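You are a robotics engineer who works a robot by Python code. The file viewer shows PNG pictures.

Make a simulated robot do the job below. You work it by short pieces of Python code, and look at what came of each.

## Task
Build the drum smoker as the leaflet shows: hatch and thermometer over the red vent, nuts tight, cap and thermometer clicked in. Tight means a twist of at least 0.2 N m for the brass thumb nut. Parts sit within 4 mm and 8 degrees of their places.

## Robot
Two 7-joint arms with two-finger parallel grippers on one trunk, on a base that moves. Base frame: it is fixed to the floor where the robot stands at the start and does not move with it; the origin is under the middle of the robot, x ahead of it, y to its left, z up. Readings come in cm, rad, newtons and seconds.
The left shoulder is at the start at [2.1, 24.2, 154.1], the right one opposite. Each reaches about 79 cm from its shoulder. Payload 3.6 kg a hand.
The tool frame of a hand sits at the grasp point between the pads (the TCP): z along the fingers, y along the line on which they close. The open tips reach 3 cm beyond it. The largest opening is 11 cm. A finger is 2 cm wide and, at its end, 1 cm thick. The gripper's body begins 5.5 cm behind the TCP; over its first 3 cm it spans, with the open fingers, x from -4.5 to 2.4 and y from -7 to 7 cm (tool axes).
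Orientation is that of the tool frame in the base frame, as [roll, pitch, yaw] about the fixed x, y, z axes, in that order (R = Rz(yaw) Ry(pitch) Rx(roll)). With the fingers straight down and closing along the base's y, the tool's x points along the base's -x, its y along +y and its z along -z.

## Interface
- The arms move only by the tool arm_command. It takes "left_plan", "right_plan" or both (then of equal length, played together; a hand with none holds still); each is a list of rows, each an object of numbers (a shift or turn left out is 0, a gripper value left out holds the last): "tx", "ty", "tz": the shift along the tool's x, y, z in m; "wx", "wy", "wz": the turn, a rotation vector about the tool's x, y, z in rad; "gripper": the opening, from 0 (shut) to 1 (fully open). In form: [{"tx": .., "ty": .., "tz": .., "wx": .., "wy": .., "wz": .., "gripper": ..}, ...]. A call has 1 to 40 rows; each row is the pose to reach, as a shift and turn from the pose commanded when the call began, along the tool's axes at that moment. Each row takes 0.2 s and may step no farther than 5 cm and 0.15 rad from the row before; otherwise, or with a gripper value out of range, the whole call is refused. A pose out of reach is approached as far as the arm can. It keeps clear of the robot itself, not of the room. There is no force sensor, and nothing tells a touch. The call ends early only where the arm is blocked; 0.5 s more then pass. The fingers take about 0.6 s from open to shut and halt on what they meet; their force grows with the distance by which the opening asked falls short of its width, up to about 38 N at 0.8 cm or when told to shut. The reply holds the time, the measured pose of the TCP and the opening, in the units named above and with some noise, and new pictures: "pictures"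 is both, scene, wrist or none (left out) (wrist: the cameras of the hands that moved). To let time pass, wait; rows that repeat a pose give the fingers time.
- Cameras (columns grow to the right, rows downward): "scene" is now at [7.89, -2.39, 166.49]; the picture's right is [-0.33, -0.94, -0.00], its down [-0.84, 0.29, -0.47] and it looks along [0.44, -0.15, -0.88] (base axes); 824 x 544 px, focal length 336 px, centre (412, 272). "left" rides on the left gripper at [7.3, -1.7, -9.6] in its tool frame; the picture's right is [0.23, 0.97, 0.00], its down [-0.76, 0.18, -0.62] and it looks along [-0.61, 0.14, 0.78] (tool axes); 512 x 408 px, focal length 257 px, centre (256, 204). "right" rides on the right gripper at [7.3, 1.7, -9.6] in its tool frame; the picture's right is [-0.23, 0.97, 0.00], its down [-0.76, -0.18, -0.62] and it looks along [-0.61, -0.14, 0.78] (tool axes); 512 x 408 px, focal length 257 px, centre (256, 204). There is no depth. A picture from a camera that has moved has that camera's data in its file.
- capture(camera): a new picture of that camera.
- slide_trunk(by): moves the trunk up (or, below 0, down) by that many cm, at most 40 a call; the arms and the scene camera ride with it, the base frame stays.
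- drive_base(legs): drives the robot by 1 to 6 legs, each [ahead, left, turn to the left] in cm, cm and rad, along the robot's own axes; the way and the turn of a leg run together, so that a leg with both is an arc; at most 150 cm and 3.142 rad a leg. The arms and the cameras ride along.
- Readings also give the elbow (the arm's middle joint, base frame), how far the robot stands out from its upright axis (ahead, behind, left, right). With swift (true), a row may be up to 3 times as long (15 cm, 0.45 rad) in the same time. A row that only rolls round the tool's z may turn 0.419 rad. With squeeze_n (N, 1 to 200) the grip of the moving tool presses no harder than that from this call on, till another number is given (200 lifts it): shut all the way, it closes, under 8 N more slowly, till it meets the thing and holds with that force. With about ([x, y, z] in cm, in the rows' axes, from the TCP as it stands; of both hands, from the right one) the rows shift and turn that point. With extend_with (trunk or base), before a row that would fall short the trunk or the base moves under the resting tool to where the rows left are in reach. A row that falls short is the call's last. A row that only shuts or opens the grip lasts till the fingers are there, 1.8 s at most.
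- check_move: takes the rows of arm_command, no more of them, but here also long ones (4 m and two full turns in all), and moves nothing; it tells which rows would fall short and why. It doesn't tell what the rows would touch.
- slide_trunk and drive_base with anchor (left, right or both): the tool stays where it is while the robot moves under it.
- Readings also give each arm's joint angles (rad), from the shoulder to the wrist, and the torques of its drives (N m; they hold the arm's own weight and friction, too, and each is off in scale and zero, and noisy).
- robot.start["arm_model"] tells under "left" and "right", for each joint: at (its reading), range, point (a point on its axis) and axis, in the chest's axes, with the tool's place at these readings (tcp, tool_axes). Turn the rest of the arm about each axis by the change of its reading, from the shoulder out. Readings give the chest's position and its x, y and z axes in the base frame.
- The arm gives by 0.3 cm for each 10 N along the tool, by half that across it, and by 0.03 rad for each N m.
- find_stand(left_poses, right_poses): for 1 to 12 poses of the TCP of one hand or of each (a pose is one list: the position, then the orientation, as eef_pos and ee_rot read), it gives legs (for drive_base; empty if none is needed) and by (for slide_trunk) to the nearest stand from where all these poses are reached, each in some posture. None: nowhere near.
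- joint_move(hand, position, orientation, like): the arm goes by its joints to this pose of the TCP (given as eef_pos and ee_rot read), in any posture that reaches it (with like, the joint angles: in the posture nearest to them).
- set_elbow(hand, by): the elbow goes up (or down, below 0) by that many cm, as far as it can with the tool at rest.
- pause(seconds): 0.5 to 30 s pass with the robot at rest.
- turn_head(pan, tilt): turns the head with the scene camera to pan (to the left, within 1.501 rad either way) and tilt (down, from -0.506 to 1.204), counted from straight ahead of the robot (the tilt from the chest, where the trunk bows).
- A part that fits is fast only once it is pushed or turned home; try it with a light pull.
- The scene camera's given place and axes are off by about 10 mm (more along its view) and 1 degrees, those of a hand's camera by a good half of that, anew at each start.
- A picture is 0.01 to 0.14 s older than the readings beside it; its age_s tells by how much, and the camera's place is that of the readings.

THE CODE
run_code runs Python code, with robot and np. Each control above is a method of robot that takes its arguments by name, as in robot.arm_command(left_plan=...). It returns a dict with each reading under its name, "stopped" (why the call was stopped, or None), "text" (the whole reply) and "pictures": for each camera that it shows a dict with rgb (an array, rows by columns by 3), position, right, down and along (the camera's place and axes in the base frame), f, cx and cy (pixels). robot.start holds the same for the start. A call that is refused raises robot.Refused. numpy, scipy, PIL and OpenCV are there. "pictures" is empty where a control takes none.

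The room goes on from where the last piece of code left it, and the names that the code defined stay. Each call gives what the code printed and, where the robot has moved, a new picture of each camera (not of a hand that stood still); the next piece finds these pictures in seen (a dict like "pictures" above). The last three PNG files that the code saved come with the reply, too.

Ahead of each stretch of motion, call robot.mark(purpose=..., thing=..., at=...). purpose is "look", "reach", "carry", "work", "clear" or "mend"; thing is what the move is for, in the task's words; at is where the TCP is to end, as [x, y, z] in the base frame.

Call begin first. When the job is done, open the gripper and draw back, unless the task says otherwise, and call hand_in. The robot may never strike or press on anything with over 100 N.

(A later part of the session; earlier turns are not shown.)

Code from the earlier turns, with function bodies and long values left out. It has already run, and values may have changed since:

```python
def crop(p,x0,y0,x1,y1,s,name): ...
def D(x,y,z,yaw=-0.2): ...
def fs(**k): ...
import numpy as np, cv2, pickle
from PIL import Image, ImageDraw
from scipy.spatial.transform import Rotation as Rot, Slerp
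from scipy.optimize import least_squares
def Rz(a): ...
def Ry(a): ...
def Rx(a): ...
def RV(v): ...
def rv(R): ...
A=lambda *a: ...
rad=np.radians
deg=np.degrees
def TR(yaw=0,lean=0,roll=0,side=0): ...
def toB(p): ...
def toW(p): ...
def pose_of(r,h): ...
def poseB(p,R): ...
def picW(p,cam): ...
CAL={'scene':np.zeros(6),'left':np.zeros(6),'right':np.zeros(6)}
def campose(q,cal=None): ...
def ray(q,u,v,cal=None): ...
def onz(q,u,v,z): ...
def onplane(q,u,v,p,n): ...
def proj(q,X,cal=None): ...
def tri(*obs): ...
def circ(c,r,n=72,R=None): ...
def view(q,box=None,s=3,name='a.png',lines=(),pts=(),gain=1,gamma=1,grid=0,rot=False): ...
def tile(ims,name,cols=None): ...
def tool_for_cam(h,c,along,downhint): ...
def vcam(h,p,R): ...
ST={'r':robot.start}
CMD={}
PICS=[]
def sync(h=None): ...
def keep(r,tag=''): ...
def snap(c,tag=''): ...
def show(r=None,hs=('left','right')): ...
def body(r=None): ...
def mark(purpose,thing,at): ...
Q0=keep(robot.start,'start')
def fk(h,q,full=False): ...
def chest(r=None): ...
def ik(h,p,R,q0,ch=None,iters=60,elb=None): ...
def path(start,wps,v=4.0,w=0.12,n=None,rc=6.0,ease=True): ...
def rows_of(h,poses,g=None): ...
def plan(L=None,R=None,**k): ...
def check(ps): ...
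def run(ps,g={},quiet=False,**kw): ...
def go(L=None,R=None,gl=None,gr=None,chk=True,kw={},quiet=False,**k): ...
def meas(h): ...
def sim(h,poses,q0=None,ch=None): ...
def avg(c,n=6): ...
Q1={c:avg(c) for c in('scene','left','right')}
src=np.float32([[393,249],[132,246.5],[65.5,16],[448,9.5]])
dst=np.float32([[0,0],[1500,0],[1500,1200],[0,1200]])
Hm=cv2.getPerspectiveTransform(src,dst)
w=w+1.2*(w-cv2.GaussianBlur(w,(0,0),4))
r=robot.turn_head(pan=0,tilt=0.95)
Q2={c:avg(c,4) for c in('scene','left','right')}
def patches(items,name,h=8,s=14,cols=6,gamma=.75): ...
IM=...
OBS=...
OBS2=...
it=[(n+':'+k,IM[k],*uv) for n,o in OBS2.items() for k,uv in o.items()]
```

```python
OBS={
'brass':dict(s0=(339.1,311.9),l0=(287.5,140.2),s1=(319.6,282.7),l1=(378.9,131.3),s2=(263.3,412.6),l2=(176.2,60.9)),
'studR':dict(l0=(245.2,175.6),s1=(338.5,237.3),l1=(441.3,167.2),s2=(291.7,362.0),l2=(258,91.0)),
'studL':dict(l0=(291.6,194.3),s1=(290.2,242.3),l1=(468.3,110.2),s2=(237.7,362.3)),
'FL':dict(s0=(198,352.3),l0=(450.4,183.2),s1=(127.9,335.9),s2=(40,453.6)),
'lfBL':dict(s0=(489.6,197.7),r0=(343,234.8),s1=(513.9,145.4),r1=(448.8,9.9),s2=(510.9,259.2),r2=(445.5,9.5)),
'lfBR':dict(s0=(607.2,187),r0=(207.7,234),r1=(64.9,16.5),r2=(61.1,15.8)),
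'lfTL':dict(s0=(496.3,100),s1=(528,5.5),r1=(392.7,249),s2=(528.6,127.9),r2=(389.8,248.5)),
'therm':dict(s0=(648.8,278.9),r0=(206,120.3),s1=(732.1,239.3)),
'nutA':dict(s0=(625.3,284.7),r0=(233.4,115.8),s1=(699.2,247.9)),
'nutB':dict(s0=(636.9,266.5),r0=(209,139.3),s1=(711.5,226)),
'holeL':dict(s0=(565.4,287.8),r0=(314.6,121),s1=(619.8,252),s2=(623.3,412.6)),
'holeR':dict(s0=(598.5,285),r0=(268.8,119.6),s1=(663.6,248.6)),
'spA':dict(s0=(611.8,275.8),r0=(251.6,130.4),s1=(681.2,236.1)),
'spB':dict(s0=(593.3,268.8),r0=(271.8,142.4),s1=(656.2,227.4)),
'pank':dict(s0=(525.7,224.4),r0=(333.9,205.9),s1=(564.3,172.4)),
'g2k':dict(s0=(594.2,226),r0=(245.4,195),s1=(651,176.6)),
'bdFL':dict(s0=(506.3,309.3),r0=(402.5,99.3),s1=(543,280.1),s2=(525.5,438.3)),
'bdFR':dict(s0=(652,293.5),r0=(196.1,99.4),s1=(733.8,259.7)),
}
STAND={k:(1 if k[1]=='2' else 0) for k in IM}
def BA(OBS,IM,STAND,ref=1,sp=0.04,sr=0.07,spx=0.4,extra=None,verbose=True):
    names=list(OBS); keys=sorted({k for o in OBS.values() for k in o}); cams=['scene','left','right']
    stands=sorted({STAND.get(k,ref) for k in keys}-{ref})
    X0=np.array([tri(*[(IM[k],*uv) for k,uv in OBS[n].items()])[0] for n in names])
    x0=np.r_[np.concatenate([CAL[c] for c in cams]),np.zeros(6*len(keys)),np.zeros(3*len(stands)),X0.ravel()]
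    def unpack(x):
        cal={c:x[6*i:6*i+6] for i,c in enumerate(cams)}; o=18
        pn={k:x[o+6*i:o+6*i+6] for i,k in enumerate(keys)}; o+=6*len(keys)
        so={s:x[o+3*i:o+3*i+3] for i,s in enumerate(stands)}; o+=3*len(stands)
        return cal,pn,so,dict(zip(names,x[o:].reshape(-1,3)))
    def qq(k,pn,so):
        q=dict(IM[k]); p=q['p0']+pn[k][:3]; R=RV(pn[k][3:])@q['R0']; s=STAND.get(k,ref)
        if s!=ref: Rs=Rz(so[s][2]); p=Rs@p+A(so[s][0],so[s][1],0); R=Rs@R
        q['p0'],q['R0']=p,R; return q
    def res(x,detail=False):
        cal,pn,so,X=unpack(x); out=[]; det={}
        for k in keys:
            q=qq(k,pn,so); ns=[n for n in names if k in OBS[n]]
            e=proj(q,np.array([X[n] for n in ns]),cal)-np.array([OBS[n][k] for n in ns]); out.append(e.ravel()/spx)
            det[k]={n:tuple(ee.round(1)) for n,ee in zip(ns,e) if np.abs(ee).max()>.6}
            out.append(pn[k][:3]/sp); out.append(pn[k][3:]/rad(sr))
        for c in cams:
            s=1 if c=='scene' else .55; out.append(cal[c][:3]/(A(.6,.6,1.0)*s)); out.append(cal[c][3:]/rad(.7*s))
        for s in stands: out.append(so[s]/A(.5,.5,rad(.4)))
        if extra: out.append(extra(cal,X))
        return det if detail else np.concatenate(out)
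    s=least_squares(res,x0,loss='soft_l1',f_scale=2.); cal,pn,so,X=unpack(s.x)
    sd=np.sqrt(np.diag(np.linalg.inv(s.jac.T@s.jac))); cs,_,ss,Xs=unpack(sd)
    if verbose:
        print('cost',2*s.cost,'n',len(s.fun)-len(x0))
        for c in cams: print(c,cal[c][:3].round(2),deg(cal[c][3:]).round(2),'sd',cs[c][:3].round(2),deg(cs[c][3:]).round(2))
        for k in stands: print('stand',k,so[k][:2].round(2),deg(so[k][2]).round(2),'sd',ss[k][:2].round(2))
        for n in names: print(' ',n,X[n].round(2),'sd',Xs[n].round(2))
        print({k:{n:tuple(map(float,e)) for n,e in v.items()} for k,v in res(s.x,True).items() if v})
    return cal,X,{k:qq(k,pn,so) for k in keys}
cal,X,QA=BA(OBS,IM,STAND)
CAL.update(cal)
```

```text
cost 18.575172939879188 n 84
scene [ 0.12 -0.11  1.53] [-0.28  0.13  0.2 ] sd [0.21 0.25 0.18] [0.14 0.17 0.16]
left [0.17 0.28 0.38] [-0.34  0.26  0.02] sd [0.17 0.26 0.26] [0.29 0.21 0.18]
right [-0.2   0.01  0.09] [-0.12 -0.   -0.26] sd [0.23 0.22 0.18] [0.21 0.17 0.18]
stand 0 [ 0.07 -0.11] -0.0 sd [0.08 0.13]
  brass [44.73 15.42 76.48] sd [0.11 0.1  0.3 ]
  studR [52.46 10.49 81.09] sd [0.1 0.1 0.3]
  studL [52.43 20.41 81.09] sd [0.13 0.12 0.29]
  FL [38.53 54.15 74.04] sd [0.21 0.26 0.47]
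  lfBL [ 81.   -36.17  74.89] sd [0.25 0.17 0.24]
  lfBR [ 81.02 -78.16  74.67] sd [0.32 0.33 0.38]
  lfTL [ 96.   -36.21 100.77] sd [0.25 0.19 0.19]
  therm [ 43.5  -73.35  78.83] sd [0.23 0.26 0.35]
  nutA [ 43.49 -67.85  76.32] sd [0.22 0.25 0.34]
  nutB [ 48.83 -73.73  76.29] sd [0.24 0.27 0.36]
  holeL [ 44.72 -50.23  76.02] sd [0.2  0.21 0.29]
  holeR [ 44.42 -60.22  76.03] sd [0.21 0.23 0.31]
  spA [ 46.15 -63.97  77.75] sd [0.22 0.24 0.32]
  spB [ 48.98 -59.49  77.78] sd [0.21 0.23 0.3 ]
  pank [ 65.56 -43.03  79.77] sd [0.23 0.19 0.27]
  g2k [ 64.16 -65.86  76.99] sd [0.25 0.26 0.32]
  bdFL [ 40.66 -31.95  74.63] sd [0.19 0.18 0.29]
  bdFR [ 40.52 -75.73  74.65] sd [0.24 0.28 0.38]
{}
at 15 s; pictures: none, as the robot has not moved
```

```python
lib3=r'''
from scipy.ndimage import map_coordinates, gaussian_filter
def samp(q,uv):
    if '_f' not in q or q.get('_fid')!=id(q['rgb']): q['_f']=np.sqrt(np.asarray(q['rgb'],float)+4); q['_fid']=id(q['rgb'])
    return np.stack([map_coordinates(q['_f'][...,c],[uv[...,1]-.5,uv[...,0]-.5],order=1,mode='nearest') for c in range(3)],-1)
def edges(q,P,rng=3,pol=0,cen=None,col=None,thr=.25):
    uv=proj(q,P); t=np.gradient(uv,axis=0); t/=np.linalg.norm(t,axis=1)[:,None]+1e-9; n=np.stack([t[:,1],-t[:,0]],1)
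    if cen is not None:
        n*=np.sign(((uv-proj(q,cen))*n).sum(1))[:,None]
    s=np.arange(-rng-1,rng+1.01,.25)
    I=sum(samp(q,uv[:,None]+n[:,None]*s[None,:,None]+t[:,None]*k) for k in(-1,0,1))/3
    G=I[:,6:]-I[:,:-6]; s2=s[3:-3]
    if pol==0: g=np.linalg.norm(G,axis=2)/1.7
    else: g=pol*(G@(np.ones(3)/3 if col is None else np.asarray(col,float)))
    sc=g*np.exp(-(s2/(1.6*rng))**2); k=sc.argmax(1); i=np.arange(len(k))
    ok=(k>0)&(k<len(s2)-1)&(g[i,k]>thr)
    off=np.zeros(len(k))
    for j in i[ok]:
        a=b=k[j]; h=.6*g[j,k[j]]
        while a>0 and g[j,a-1]>h and k[j]-a<6: a-=1
        while b<len(s2)-1 and g[j,b+1]>h and b-k[j]<6: b+=1
        w=g[j,a:b+1]-h; off[j]=(w*s2[a:b+1]).sum()/w.sum()
    Hh,Ww=q['rgb'].shape[:2]; ok&=(uv[:,0]>3)&(uv[:,0]<Ww-3)&(uv[:,1]>3)&(uv[:,1]<Hh-3)
    if q['cam'] in MASK:
        m=handmask(q); ok&=~m[np.clip(uv[:,1].astype(int),0,Hh-1),np.clip(uv[:,0].astype(int),0,Ww-1)]
    return uv+n*off[:,None],n,ok
MASK={'left':[(0,205),(256,240),(512,278),(512,408),(0,408)],'right':[(0,322),(256,277),(512,242),(512,408),(0,408)]}
def handmask(q):
    if '_m' in q: return q['_m']
    h=q['cam']; im=Image.new('L',(512,408)); d=ImageDraw.Draw(im); d.polygon(MASK[h],fill=1)
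    g=q['rd'][h+'_finger_gap']/2; v=vcam(h,np.zeros(3),np.eye(3))
    for sg in(-1,1):
        P=np.array([[x*w,sg*(g+y),z] for z,w,th in((3.15,1.1,1.15),(-1,1.2,1.7),(-5,1.3,2.2)) for x in(-1,1) for y in(-.12,th)])
        uv=proj(v,P); hull=cv2.convexHull(uv.astype(np.float32))[:,0]; d.polygon([tuple(a) for a in hull],fill=1)
    q['_m']=cv2.dilate(np.array(im),np.ones((5,5),np.uint8))>0; return q['_m']
def arc(c,r,a0=0,a1=360,n=None,R=None):
    n=n or max(8,int(abs(a1-a0)/4)); t=rad(np.linspace(a0,a1,n)); P=np.stack([r*np.cos(t),r*np.sin(t),0*t],1)
    if R is not None: P=P@R.T
    return P+np.asarray(c,float)
def fit(model,x0,rngs=(4,2.5,1.5,1.5),prior=None,verbose=True):
    """model(x)-> list of (q,P,opts)"""
    x=np.array(x0,float); x00=x.copy()
    for rng in rngs:
        E=[edges(q,P,rng=min(rng,o.get('rng',99)),**{k:v for k,v in o.items() if k!='rng'}) for q,P,o in model(x)]
        def res(x,sep=False):
            o=[((proj(q,P)-e)*n).sum(1)[ok]/.4 for (q,P,_),(e,n,ok) in zip(model(x),E)]
            if sep: return o
            if prior is not None: o.append((x-x00)/np.asarray(prior,float))
            return np.concatenate(o)
        s=least_squares(res,x,loss='cauchy',f_scale=1.5); x=s.x
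    if verbose:
        try: sd=np.sqrt(np.diag(np.linalg.inv(s.jac.T@s.jac)))
        except Exception: sd=0*x
        print(x.round(3),'sd',sd.round(3),'|',[(len(o),round(float(np.median(np.abs(o))*.4),2)) if len(o) else 0 for o in res(x,True)])
    return x
def fitpts(obs,x0,fix=None):
    """horizontal circle (x,y,z,r) through hand-picked rim pixels"""
    def res(x):
        o=[]
        for q,uvs in obs:
            c=proj(q,circ(x[:3],x[3],720))
            for uv in uvs:
                k=min(np.linalg.norm(c-uv,axis=1).argmin(),719); t=c[k+1]-c[k]; t/=np.linalg.norm(t); d=np.asarray(uv)-c[k]; o.append(d[0]*t[1]-d[1]*t[0])
        if fix: o+=[(x[i]-v)*100 for i,v in fix.items()]
        return np.array(o)
    s=least_squares(res,x0); print(s.x.round(2),'rms',np.sqrt(np.mean(s.fun**2)).round(2)); return s.x
def boxof(q,P,m=10):
    uv=proj(q,np.vstack(P)); return (*(uv.min(0)-m),*(uv.max(0)+m))
def ov(qs,lines,name='a.png',size=640,cols=2,m=8,pts=(),gamma=.7,boxP=None):
    ims=[]
    for q in qs:
        b=boxof(q,boxP if boxP is not None else list(lines)+[np.array([p]) for p in pts],m); Hh,Ww=q['rgb'].shape[:2]
        b=(max(b[0],0),max(b[1],0),min(b[2],Ww),min(b[3],Hh))
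        s=size/max(b[2]-b[0],b[3]-b[1]); ims.append(view(q,b,s,None,lines=lines,pts=pts,gamma=gamma,grid=20 if s<7 else 10 if s<14 else 5))
    tile(ims,name,min(cols,len(ims)))
'''
open('lib3.py','w').write(lib3); exec(lib3)
s0,s1,s2,l0,l1,l2,r0=[IM[k] for k in('s0','s1','s2','l0','l1','l2','r0')]
bowl=fitpts([(s1,[(385,214),(443,168),(503,216),(450,263)]),(s2,[(346,352),(414,290),(482,352),(414,418)]),(l0,[(22.5,100),(85,50.5),(190,150),(128,201.5)])],[54,-12,84,12])
drum=fitpts([(s1,[(170.5,113),(240,70),(282,98),(215,141)]),(s0,[(228,183),(276,148),(310.5,170),(262,209.5)]),(s2,[(215,169),(259,187)])],[78,30,96,11])
cg=fitpts([(s1,[(334,160),(370,133.5),(404,158),(368,186)]),(s2,[(314.5,263),(355,231.5),(390,260),(351,292.5)]),(l2,[(438,32),(490,78.5)])],[79,3,74.5,8])
lid=fitpts([(s1,[(265,261),(326,209),(376,250),(312,304)]),(s2,[(209.5,390),(286,317),(338,365),(262,441)]),(l0,[(209,160),(265,214),(327,155)])],[52,15,76,12])
ring=fitpts([(s1,[(421,141),(454,118),(488,142)]),(s2,[(408.5,250),(444,224),(482,251)]),(s0,[(415.5,195),(442,176),(468.5,196)])],[80,-19,78,7.5])
ov([s1,s2,l0,l2],[circ(bowl[:3],bowl[3])],'a.png')
ov([s0,s1,s2],[circ(drum[:3],drum[3]),circ([*drum[:2],74],drum[3])],'b.png',m=20)
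ov([s1,s2],[circ(cg[:3],cg[3]),circ(ring[:3],ring[3]),circ([*ring[:2],74],ring[3])],'c.png',size=1200,cols=1)
```

```text
[ 54.54 -11.85  83.15  12.32] rms 0.72
[81.39 31.38 92.87 11.51] rms 0.16
[80.65  3.24 74.7   9.4 ] rms 0.56
[52.44 15.49 75.46 12.22] rms 0.32
[ 81.84 -19.63  77.2    8.88] rms 0.28
at 15 s; pictures: a.png, b.png, c.png
```

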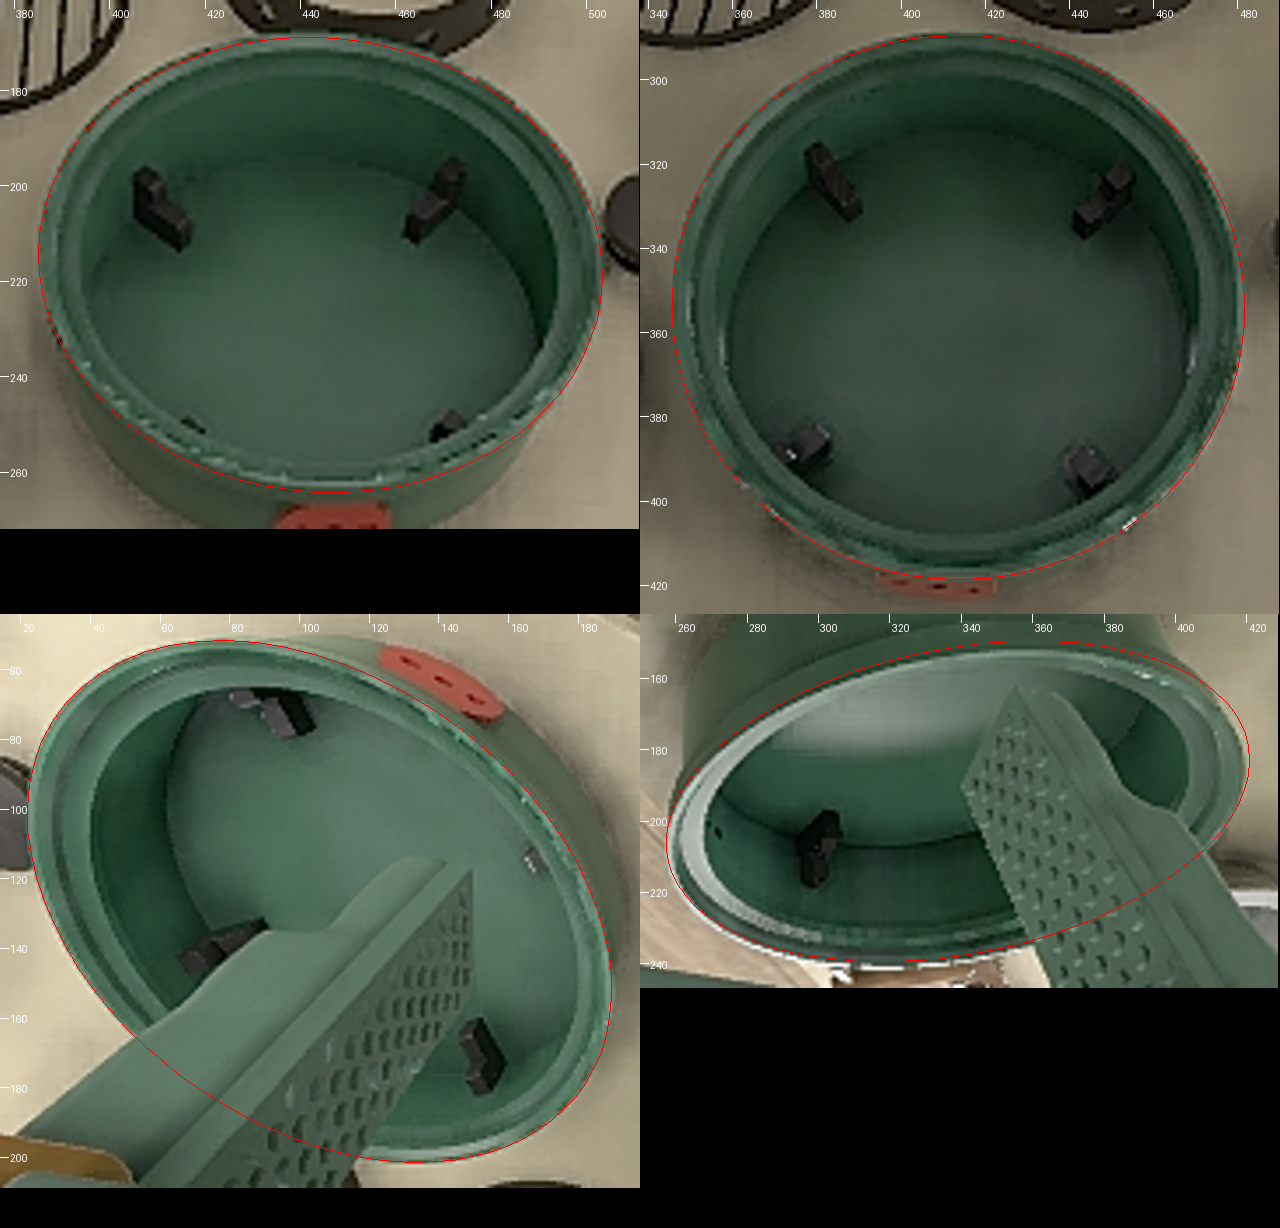

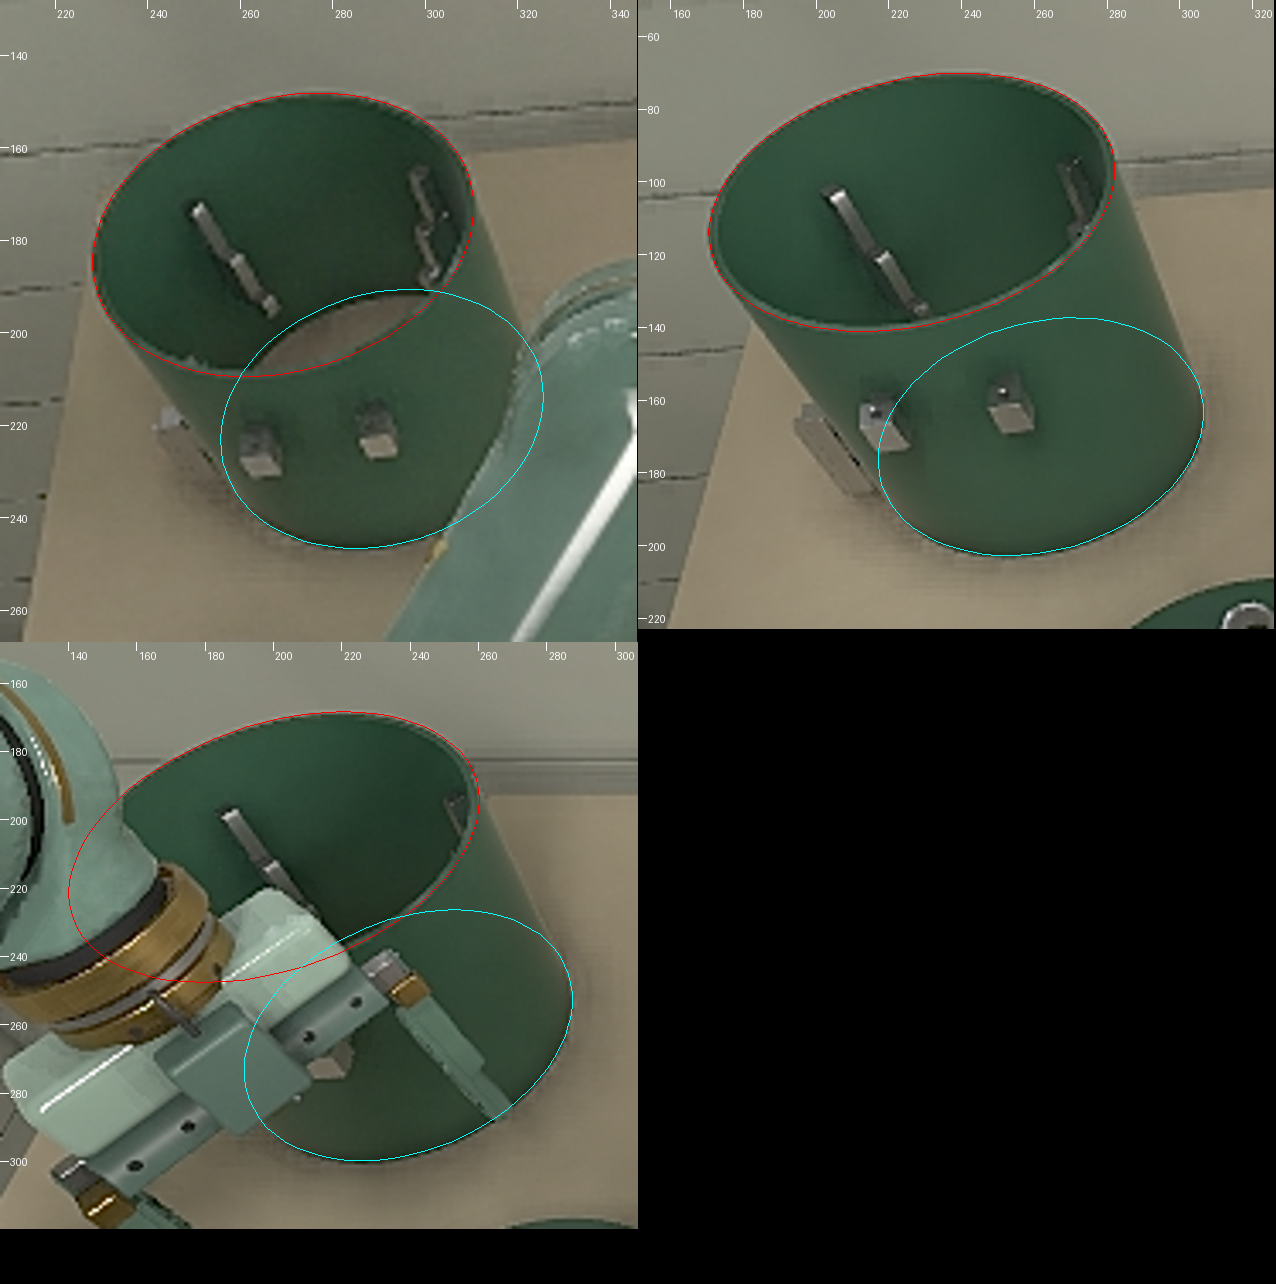

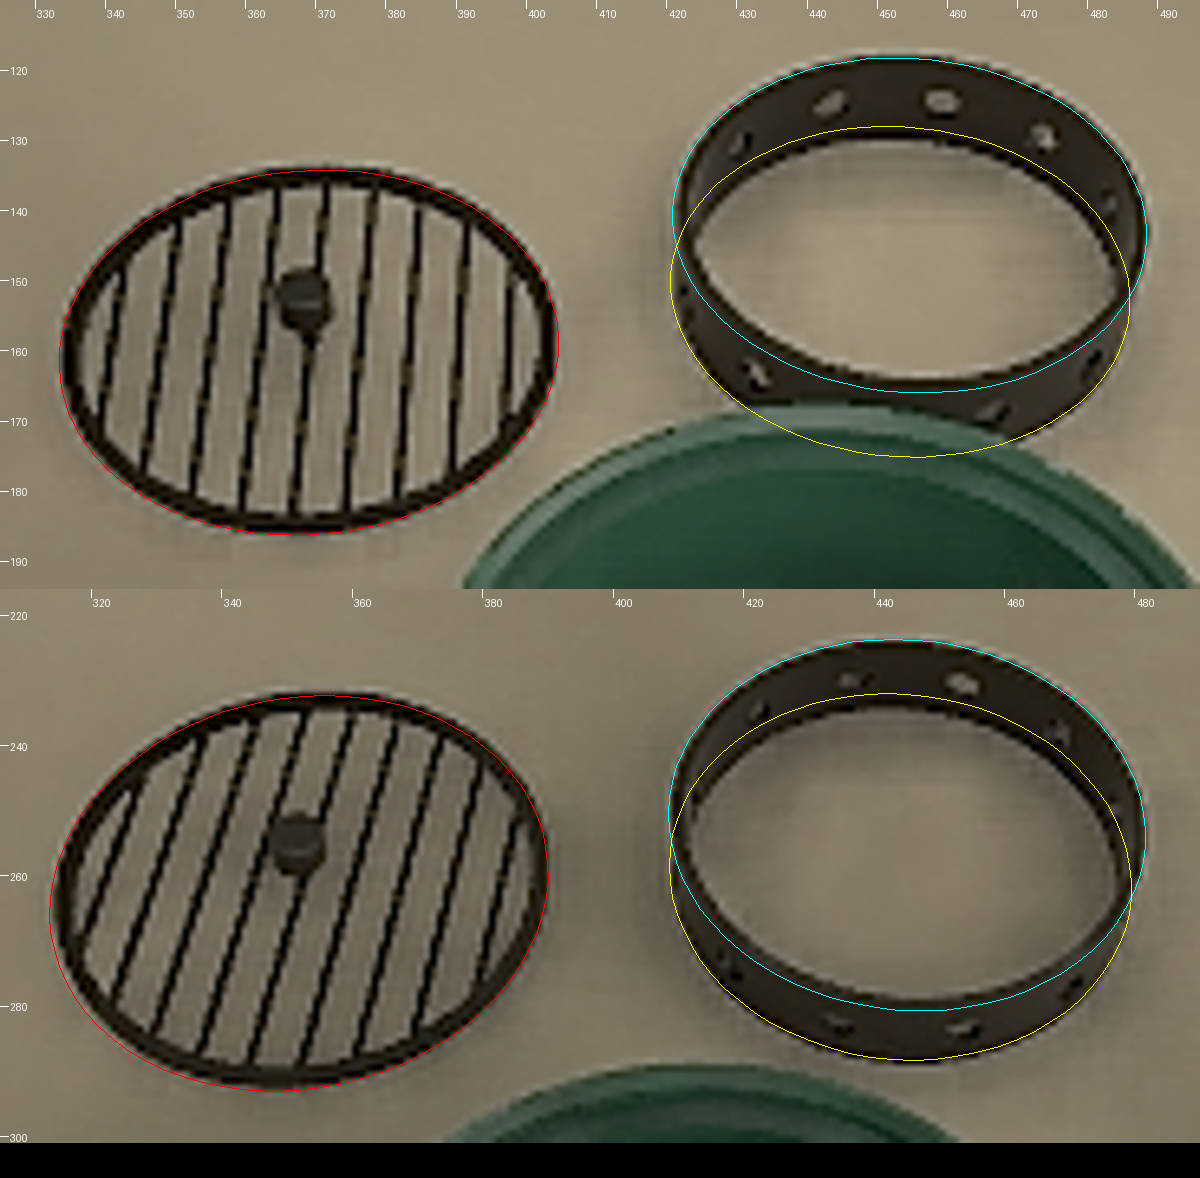

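```python
cg=fit(lambda x:[(q,arc(x[:3],x[3]),dict(pol=1,cen=x[:3])) for q in(s1,s2,l2)],cg,rngs=(2,1.5,1.5))
ring=fit(lambda x:[(q,arc(x[:3],x[3],-80,80),dict(pol=1,cen=x[:3])) for q in(s0,s1,s2)]+[(q,arc([*x[:2],x[4]],x[3],100,260),dict(pol=1,cen=[*x[:2],x[4]])) for q in(s0,s2)]+[(q,arc(x[:3],x[5],130,230),dict(pol=-1,cen=x[:3])) for q in(s0,s1,s2)]+[(q,arc([*x[:2],x[4]],x[5],-50,50),dict(pol=-1,cen=[*x[:2],x[4]])) for q in(s0,s1,s2)],[*ring,74,8.5],rngs=(2,1.5,1.5),prior=[1,1,1,1,.1,1])
bowl=fit(lambda x:[(s1,arc(x[:3],x[3],-75,95),dict(pol=1,cen=x[:3])),(s2,arc(x[:3],x[3],-105,105),dict(pol=1,cen=x[:3])),(s0,arc(x[:3],x[3],-80,60),dict(pol=1,cen=x[:3])),(l0,arc(x[:3],x[3],-100,65),dict(pol=1,cen=x[:3])),(l2,arc(x[:3],x[3],-175,-10),dict(pol=1,cen=x[:3]))],[54.5,-11.85,83.5,12.25],rngs=(2,1.5,1.5))
print('knob',tri((s1,368.2,151.6),(s2,351.7,254.2)))
a=onz(s2,352.3,288.5,74.4);b=onz(s2,359.7,235.5,74.4);print('bars',a,b,deg(np.arctan2(*(b-a)[1::-1])))
a=onz(s1,366.5,183,74.4);b=onz(s1,371.5,136.5,74.4);print('bars',a,b,deg(np.arctan2(*(b-a)[1::-1])))
vent=tri((s1,447,271.8),(s2,409.2,420.2),(l0,141.5,62.6),(s0,433.7,304.5));print('vent',vent,deg(np.arctan2(*(vent[0]-bowl[:3])[1::-1])))
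print('step top',tri((s1,407.7,197.5),(s2,379.5,317),(l0,151.5,181)),tri((s1,472,196),(s2,452,323),(l0,68.5,143.5)))
print('arm top',tri((s1,415,208),(s2,387.3,329.5),(l0,149,164)),tri((s1,463.5,207),(s2,442.5,333)))
B=bowl[:2]
ov([s1,s2,l0,l2],[circ(bowl[:3],bowl[3]),circ([*B,82.5],10.7),circ([*B,76],10.7)],'a.png',size=700,gamma=.55)
view(l1,(330,170,512,270),7,'b.png',lines=[circ(bowl[:3],bowl[3]),circ([*B,75],11.5)],rot=True,gamma=.7);
```

```text
[80.833  3.18  74.61   9.433] sd [0.02  0.014 0.023 0.012] | [(90, 0.19), (90, 0.15), (23, 0.19)]
[ 81.548 -19.619  77.617   8.765  74.041   8.325] sd [0.052 0.016 0.062 0.02  0.066 0.024] | [(40, 0.06), (40, 0.05), (40, 0.06), (40, 0.14), (40, 0.08), (25, 0.11), (25, 0.07), (25, 0.08), (25, 0.11), (25, 0.04), (25, 0.09)]
[ 54.613 -11.737  83.538  12.133] sd [0.02  0.015 0.03  0.022] | [(35, 0.2), (51, 0.14), (34, 0.31), (21, 0.34), (23, 0.19)]
knob (array([81.242,  3.175, 76.596]), [array([0.2, 0.2]), array([-0.2, -0.2])])
bars [72.669  2.43  74.4  ] [89.195  2.153 74.4  ] -0.960118772754169
bars [72.681  4.409 74.4  ] [89.416  2.092 74.4  ] -7.882878353855263
vent (array([ 42.922, -10.953,  78.504]), [array([-0.1,  0.5]), array([-0.6,  0.1]), array([-0.9,  1.4]), array([0.3, 0.4])]) 176.16771299823122
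step top (array([62.345, -4.978, 79.702]), [array([-0.3,  0. ]), array([0.2, 0.2]), array([-0.2,  0.1])]) (array([ 60.973, -19.682,  79.621]), [array([-0. ,  0.5]), array([0.2, 0.3]), array([-0.2,  1. ])])
arm top (array([60.457, -6.508, 77.739]), [array([0. , 0.9]), array([0.1, 0.3]), array([-0.4,  1.3])]) (array([ 59.844, -17.804,  77.513]), [array([0.1, 0. ]), array([-0.1, -0.1])])
at 15 s; pictures: a.png, b.png
```

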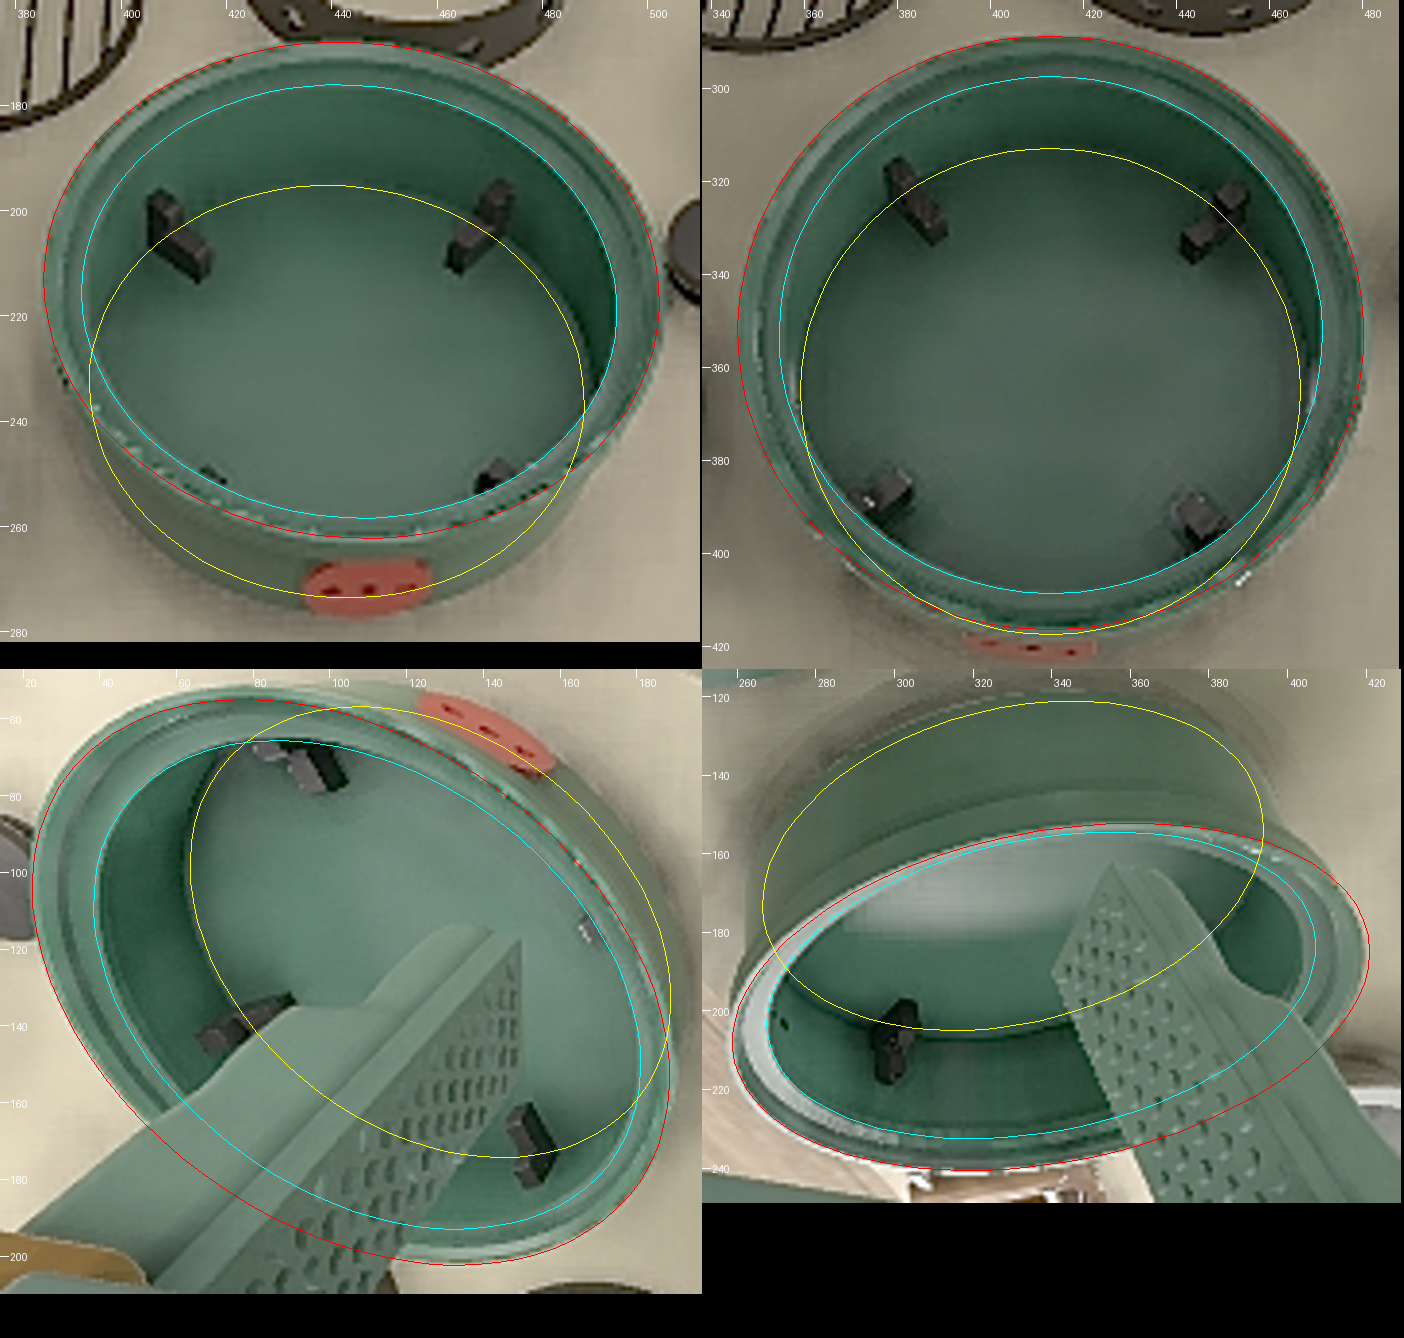

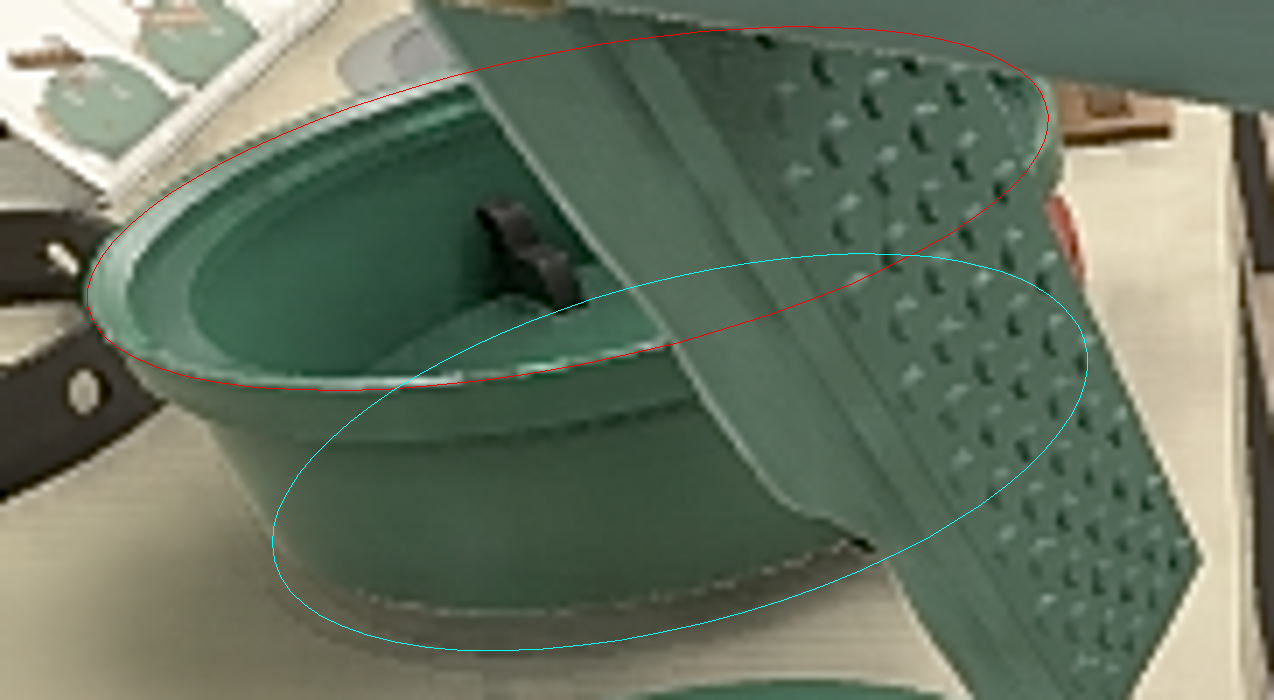

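```python
BC=A(54.55,-11.78); BYAW=-4.0
RLg=TR(0,16); RRg=TR(0,18)
wl=[(A(77,3.2,98),RLg)]; wr=[(A(77.5,-28.6,99),RRg)]
ps=plan(wl,wr); print(check(ps))
for h in ps: print(sim(h,ps[h]))
mark('reach','charcoal grate',A(77,3.2,85))
go(wl,wr,gl=0.5,gr=0.32)
Q3={c:snap(c) for c in('scene','left','right')}
r=robot.slide_trunk(by=-13); ST['r']=r; show(); body(); sync()
Q4={c:avg(c,3) for c in('scene','left','right')}
```

```text
every row is in reach
(array([ 0.91 ,  0.112, -0.545,  1.194,  1.03 , -2.005,  1.115]), np.float64(0.0006768730211195598), array([ 46.08 ,  14.858, 109.763]))
(array([ 0.848, -0.381,  0.344,  1.254,  2.018,  1.958,  2.323]), np.float64(0.005359656993500278), array([ 43.874, -24.791, 109.776]))
t 20.1 stopped None
left [77.03  3.21 98.01] z [ 0.275  0.003 -0.961] y [-0.001  1.     0.002] gap 5.53 err [0.03 0.01 0.01] [0.14 0.01 0.06]
   q [0.915, 0.11, -0.543, 1.187, 1.03, -2.009, 1.117] tau [15.06, -0.06, 3.19, 6.59, -0.07, 0.15, -0.05] elbow [ 46.  14. 110.]
right [ 77.5  -28.81  99.  ] z [ 0.311  0.001 -0.95 ] y [-0.004  1.     0.   ] gap 3.49 err [-0.   -0.21  0.  ] [ 0.02 -0.11  0.2 ]
   q [0.817, -0.241, 0.126, 1.255, 2.187, 2.044, 2.414] tau [15.52, -2.17, -1.18, 6.06, 0.14, -0.29, 0.0] elbow [ 44. -29. 109.]
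t 22.3 stopped None
left [76.92  3.13 85.04] z [ 0.275  0.    -0.961] y [0.001 1.    0.001] gap 5.53 err [ -0.08  -0.07 -12.96] [ 0.03  0.01 -0.08]
   q [0.817, -0.093, -0.202, 1.412, 0.791, -2.241, 1.019] tau [13.39, -1.01, 0.28, 6.43, -0.1, 0.23, 0.0] elbow [46.  9. 92.]
right [ 77.49 -28.82  86.14] z [ 0.312  0.    -0.95 ] y [-0.005  1.    -0.002] gap 3.49 err [ -0.01  -0.22 -12.86] [-0.09 -0.16  0.28]
   q [0.831, -0.41, 0.286, 1.47, 1.951, 2.094, 2.206] tau [13.58, -2.71, -2.73, 5.3, 0.2, -0.32, 0.01] elbow [ 45. -24.  95.]
base [ 17.01 -11.23] 0.0010000000000000009 chest [ 22.912 -11.354 115.83 ] chest z [0.174 0.001 0.985] out [63.2, 32.3, 30.0, 31.2] trunk [-27.2, 49.1] head [-0.002, 0.949]
scene sd pos [0. 0. 0.] sd rot [0. 0. 0.]
left sd pos [0. 0. 0.] sd rot [0. 0. 0.]
right sd pos [0. 0. 0.] sd rot [0. 0. 0.]
at 22 s; pictures: scene, right, left
```

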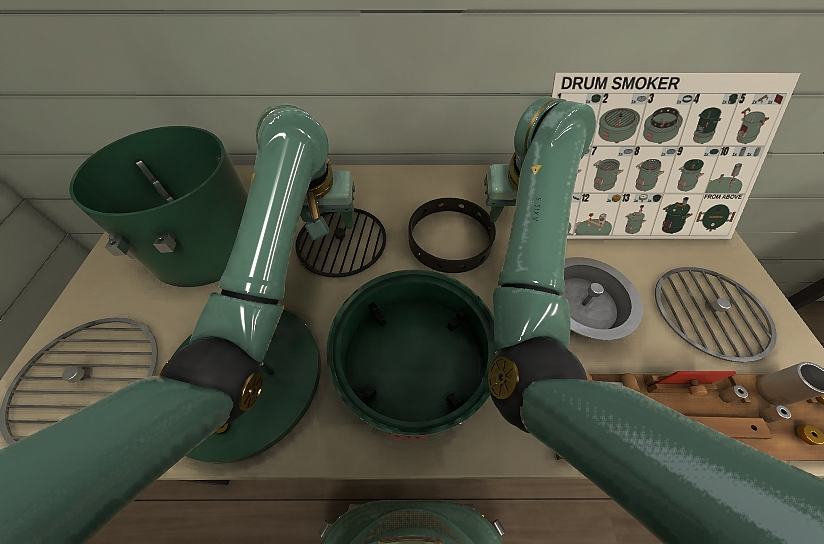

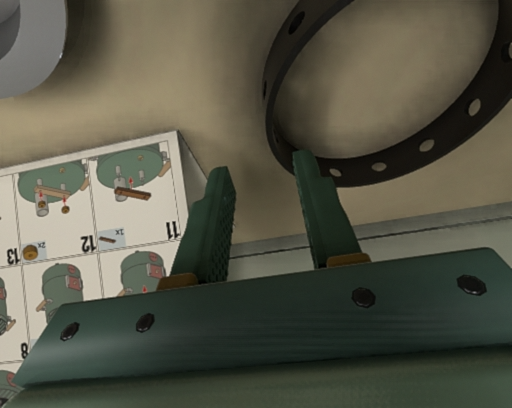

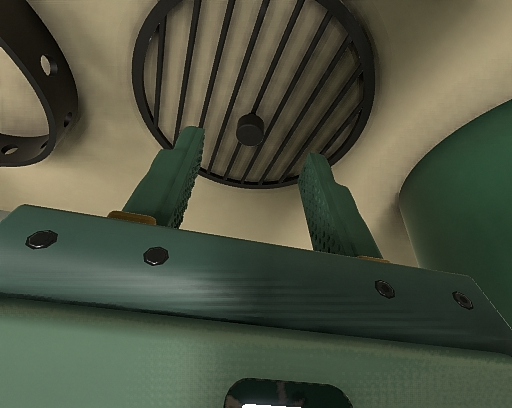

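```python
mark('reach','charcoal grate',CMD['left'][0])
for h in('left','right'):
    r=robot.set_elbow(hand=h,by=12); ST['r']=r
show()
Q5={c:avg(c,3) for c in('scene','left','right')}
KN=A(*cg[:2],77.0)
ov([Q3['left'],Q4['left'],Q4['scene'],Q5['scene']],[circ(cg[:3],cg[3]),circ(KN,1.0),circ(KN-[0,0,1.4],1.0)],'a.png',size=700)
ov([Q3['right'],Q4['right'],Q4['left'],Q4['scene']],[circ(ring[:3],ring[3]),circ([*ring[:2],74],ring[5])],'b.png',size=700)
def fingers(q,g=None):
    h=q['cam']; p,R=pose_of(q['rd'],h); g=g or q['rd'][h+'_finger_gap']
    return [np.array([[1,s*g/2,-2],[1,s*g/2,3],[-1,s*g/2,3],[-1,s*g/2,-2]])@R.T+p for s in(-1,1)]+[np.array([[1,s*g/2,3],[1,s*(g/2+1),3],[1,s*(g/2+1),0]])@R.T+p for s in(-1,1)]
tile([view(q,(100,100,420,290),2.3,None,lines=fingers(q),gamma=.6,grid=20) for q in(l0,Q4['left'],r0,Q4['right'])],'c.png',2)
```

```text
t 25.7 stopped None
left [76.88  3.2  84.94] z [ 0.28   0.002 -0.96 ] y [-0.001  1.     0.002] gap 5.53 err [-0.03  0.06 -0.1 ] [ 0.05 -0.29  0.13]
   q [1.295, 0.452, -1.267, 1.419, 1.456, -1.707, 1.429] tau [14.88, 0.67, 7.33, 3.03, -0.06, 0.03, 0.04] elbow [ 52.  24. 104.]
right [ 77.52 -28.49  85.94] z [ 0.308 -0.    -0.951] y [-0.001  1.    -0.001] gap 3.49 err [ 0.03  0.32 -0.2 ] [ 0.05  0.23 -0.21]
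   q [0.918, 0.255, -0.559, 1.47, 2.845, 2.119, 2.925] tau [14.41, 0.88, 4.3, 5.1, -0.03, -0.44, -0.05] elbow [ 47. -42.  95.]
scene sd pos [0. 0. 0.] sd rot [0. 0. 0.]
left sd pos [0. 0. 0.] sd rot [0. 0. 0.]
right sd pos [0. 0. 0.] sd rot [0. 0. 0.]
at 26 s; pictures: scene, a.png, b.png, c.png
```

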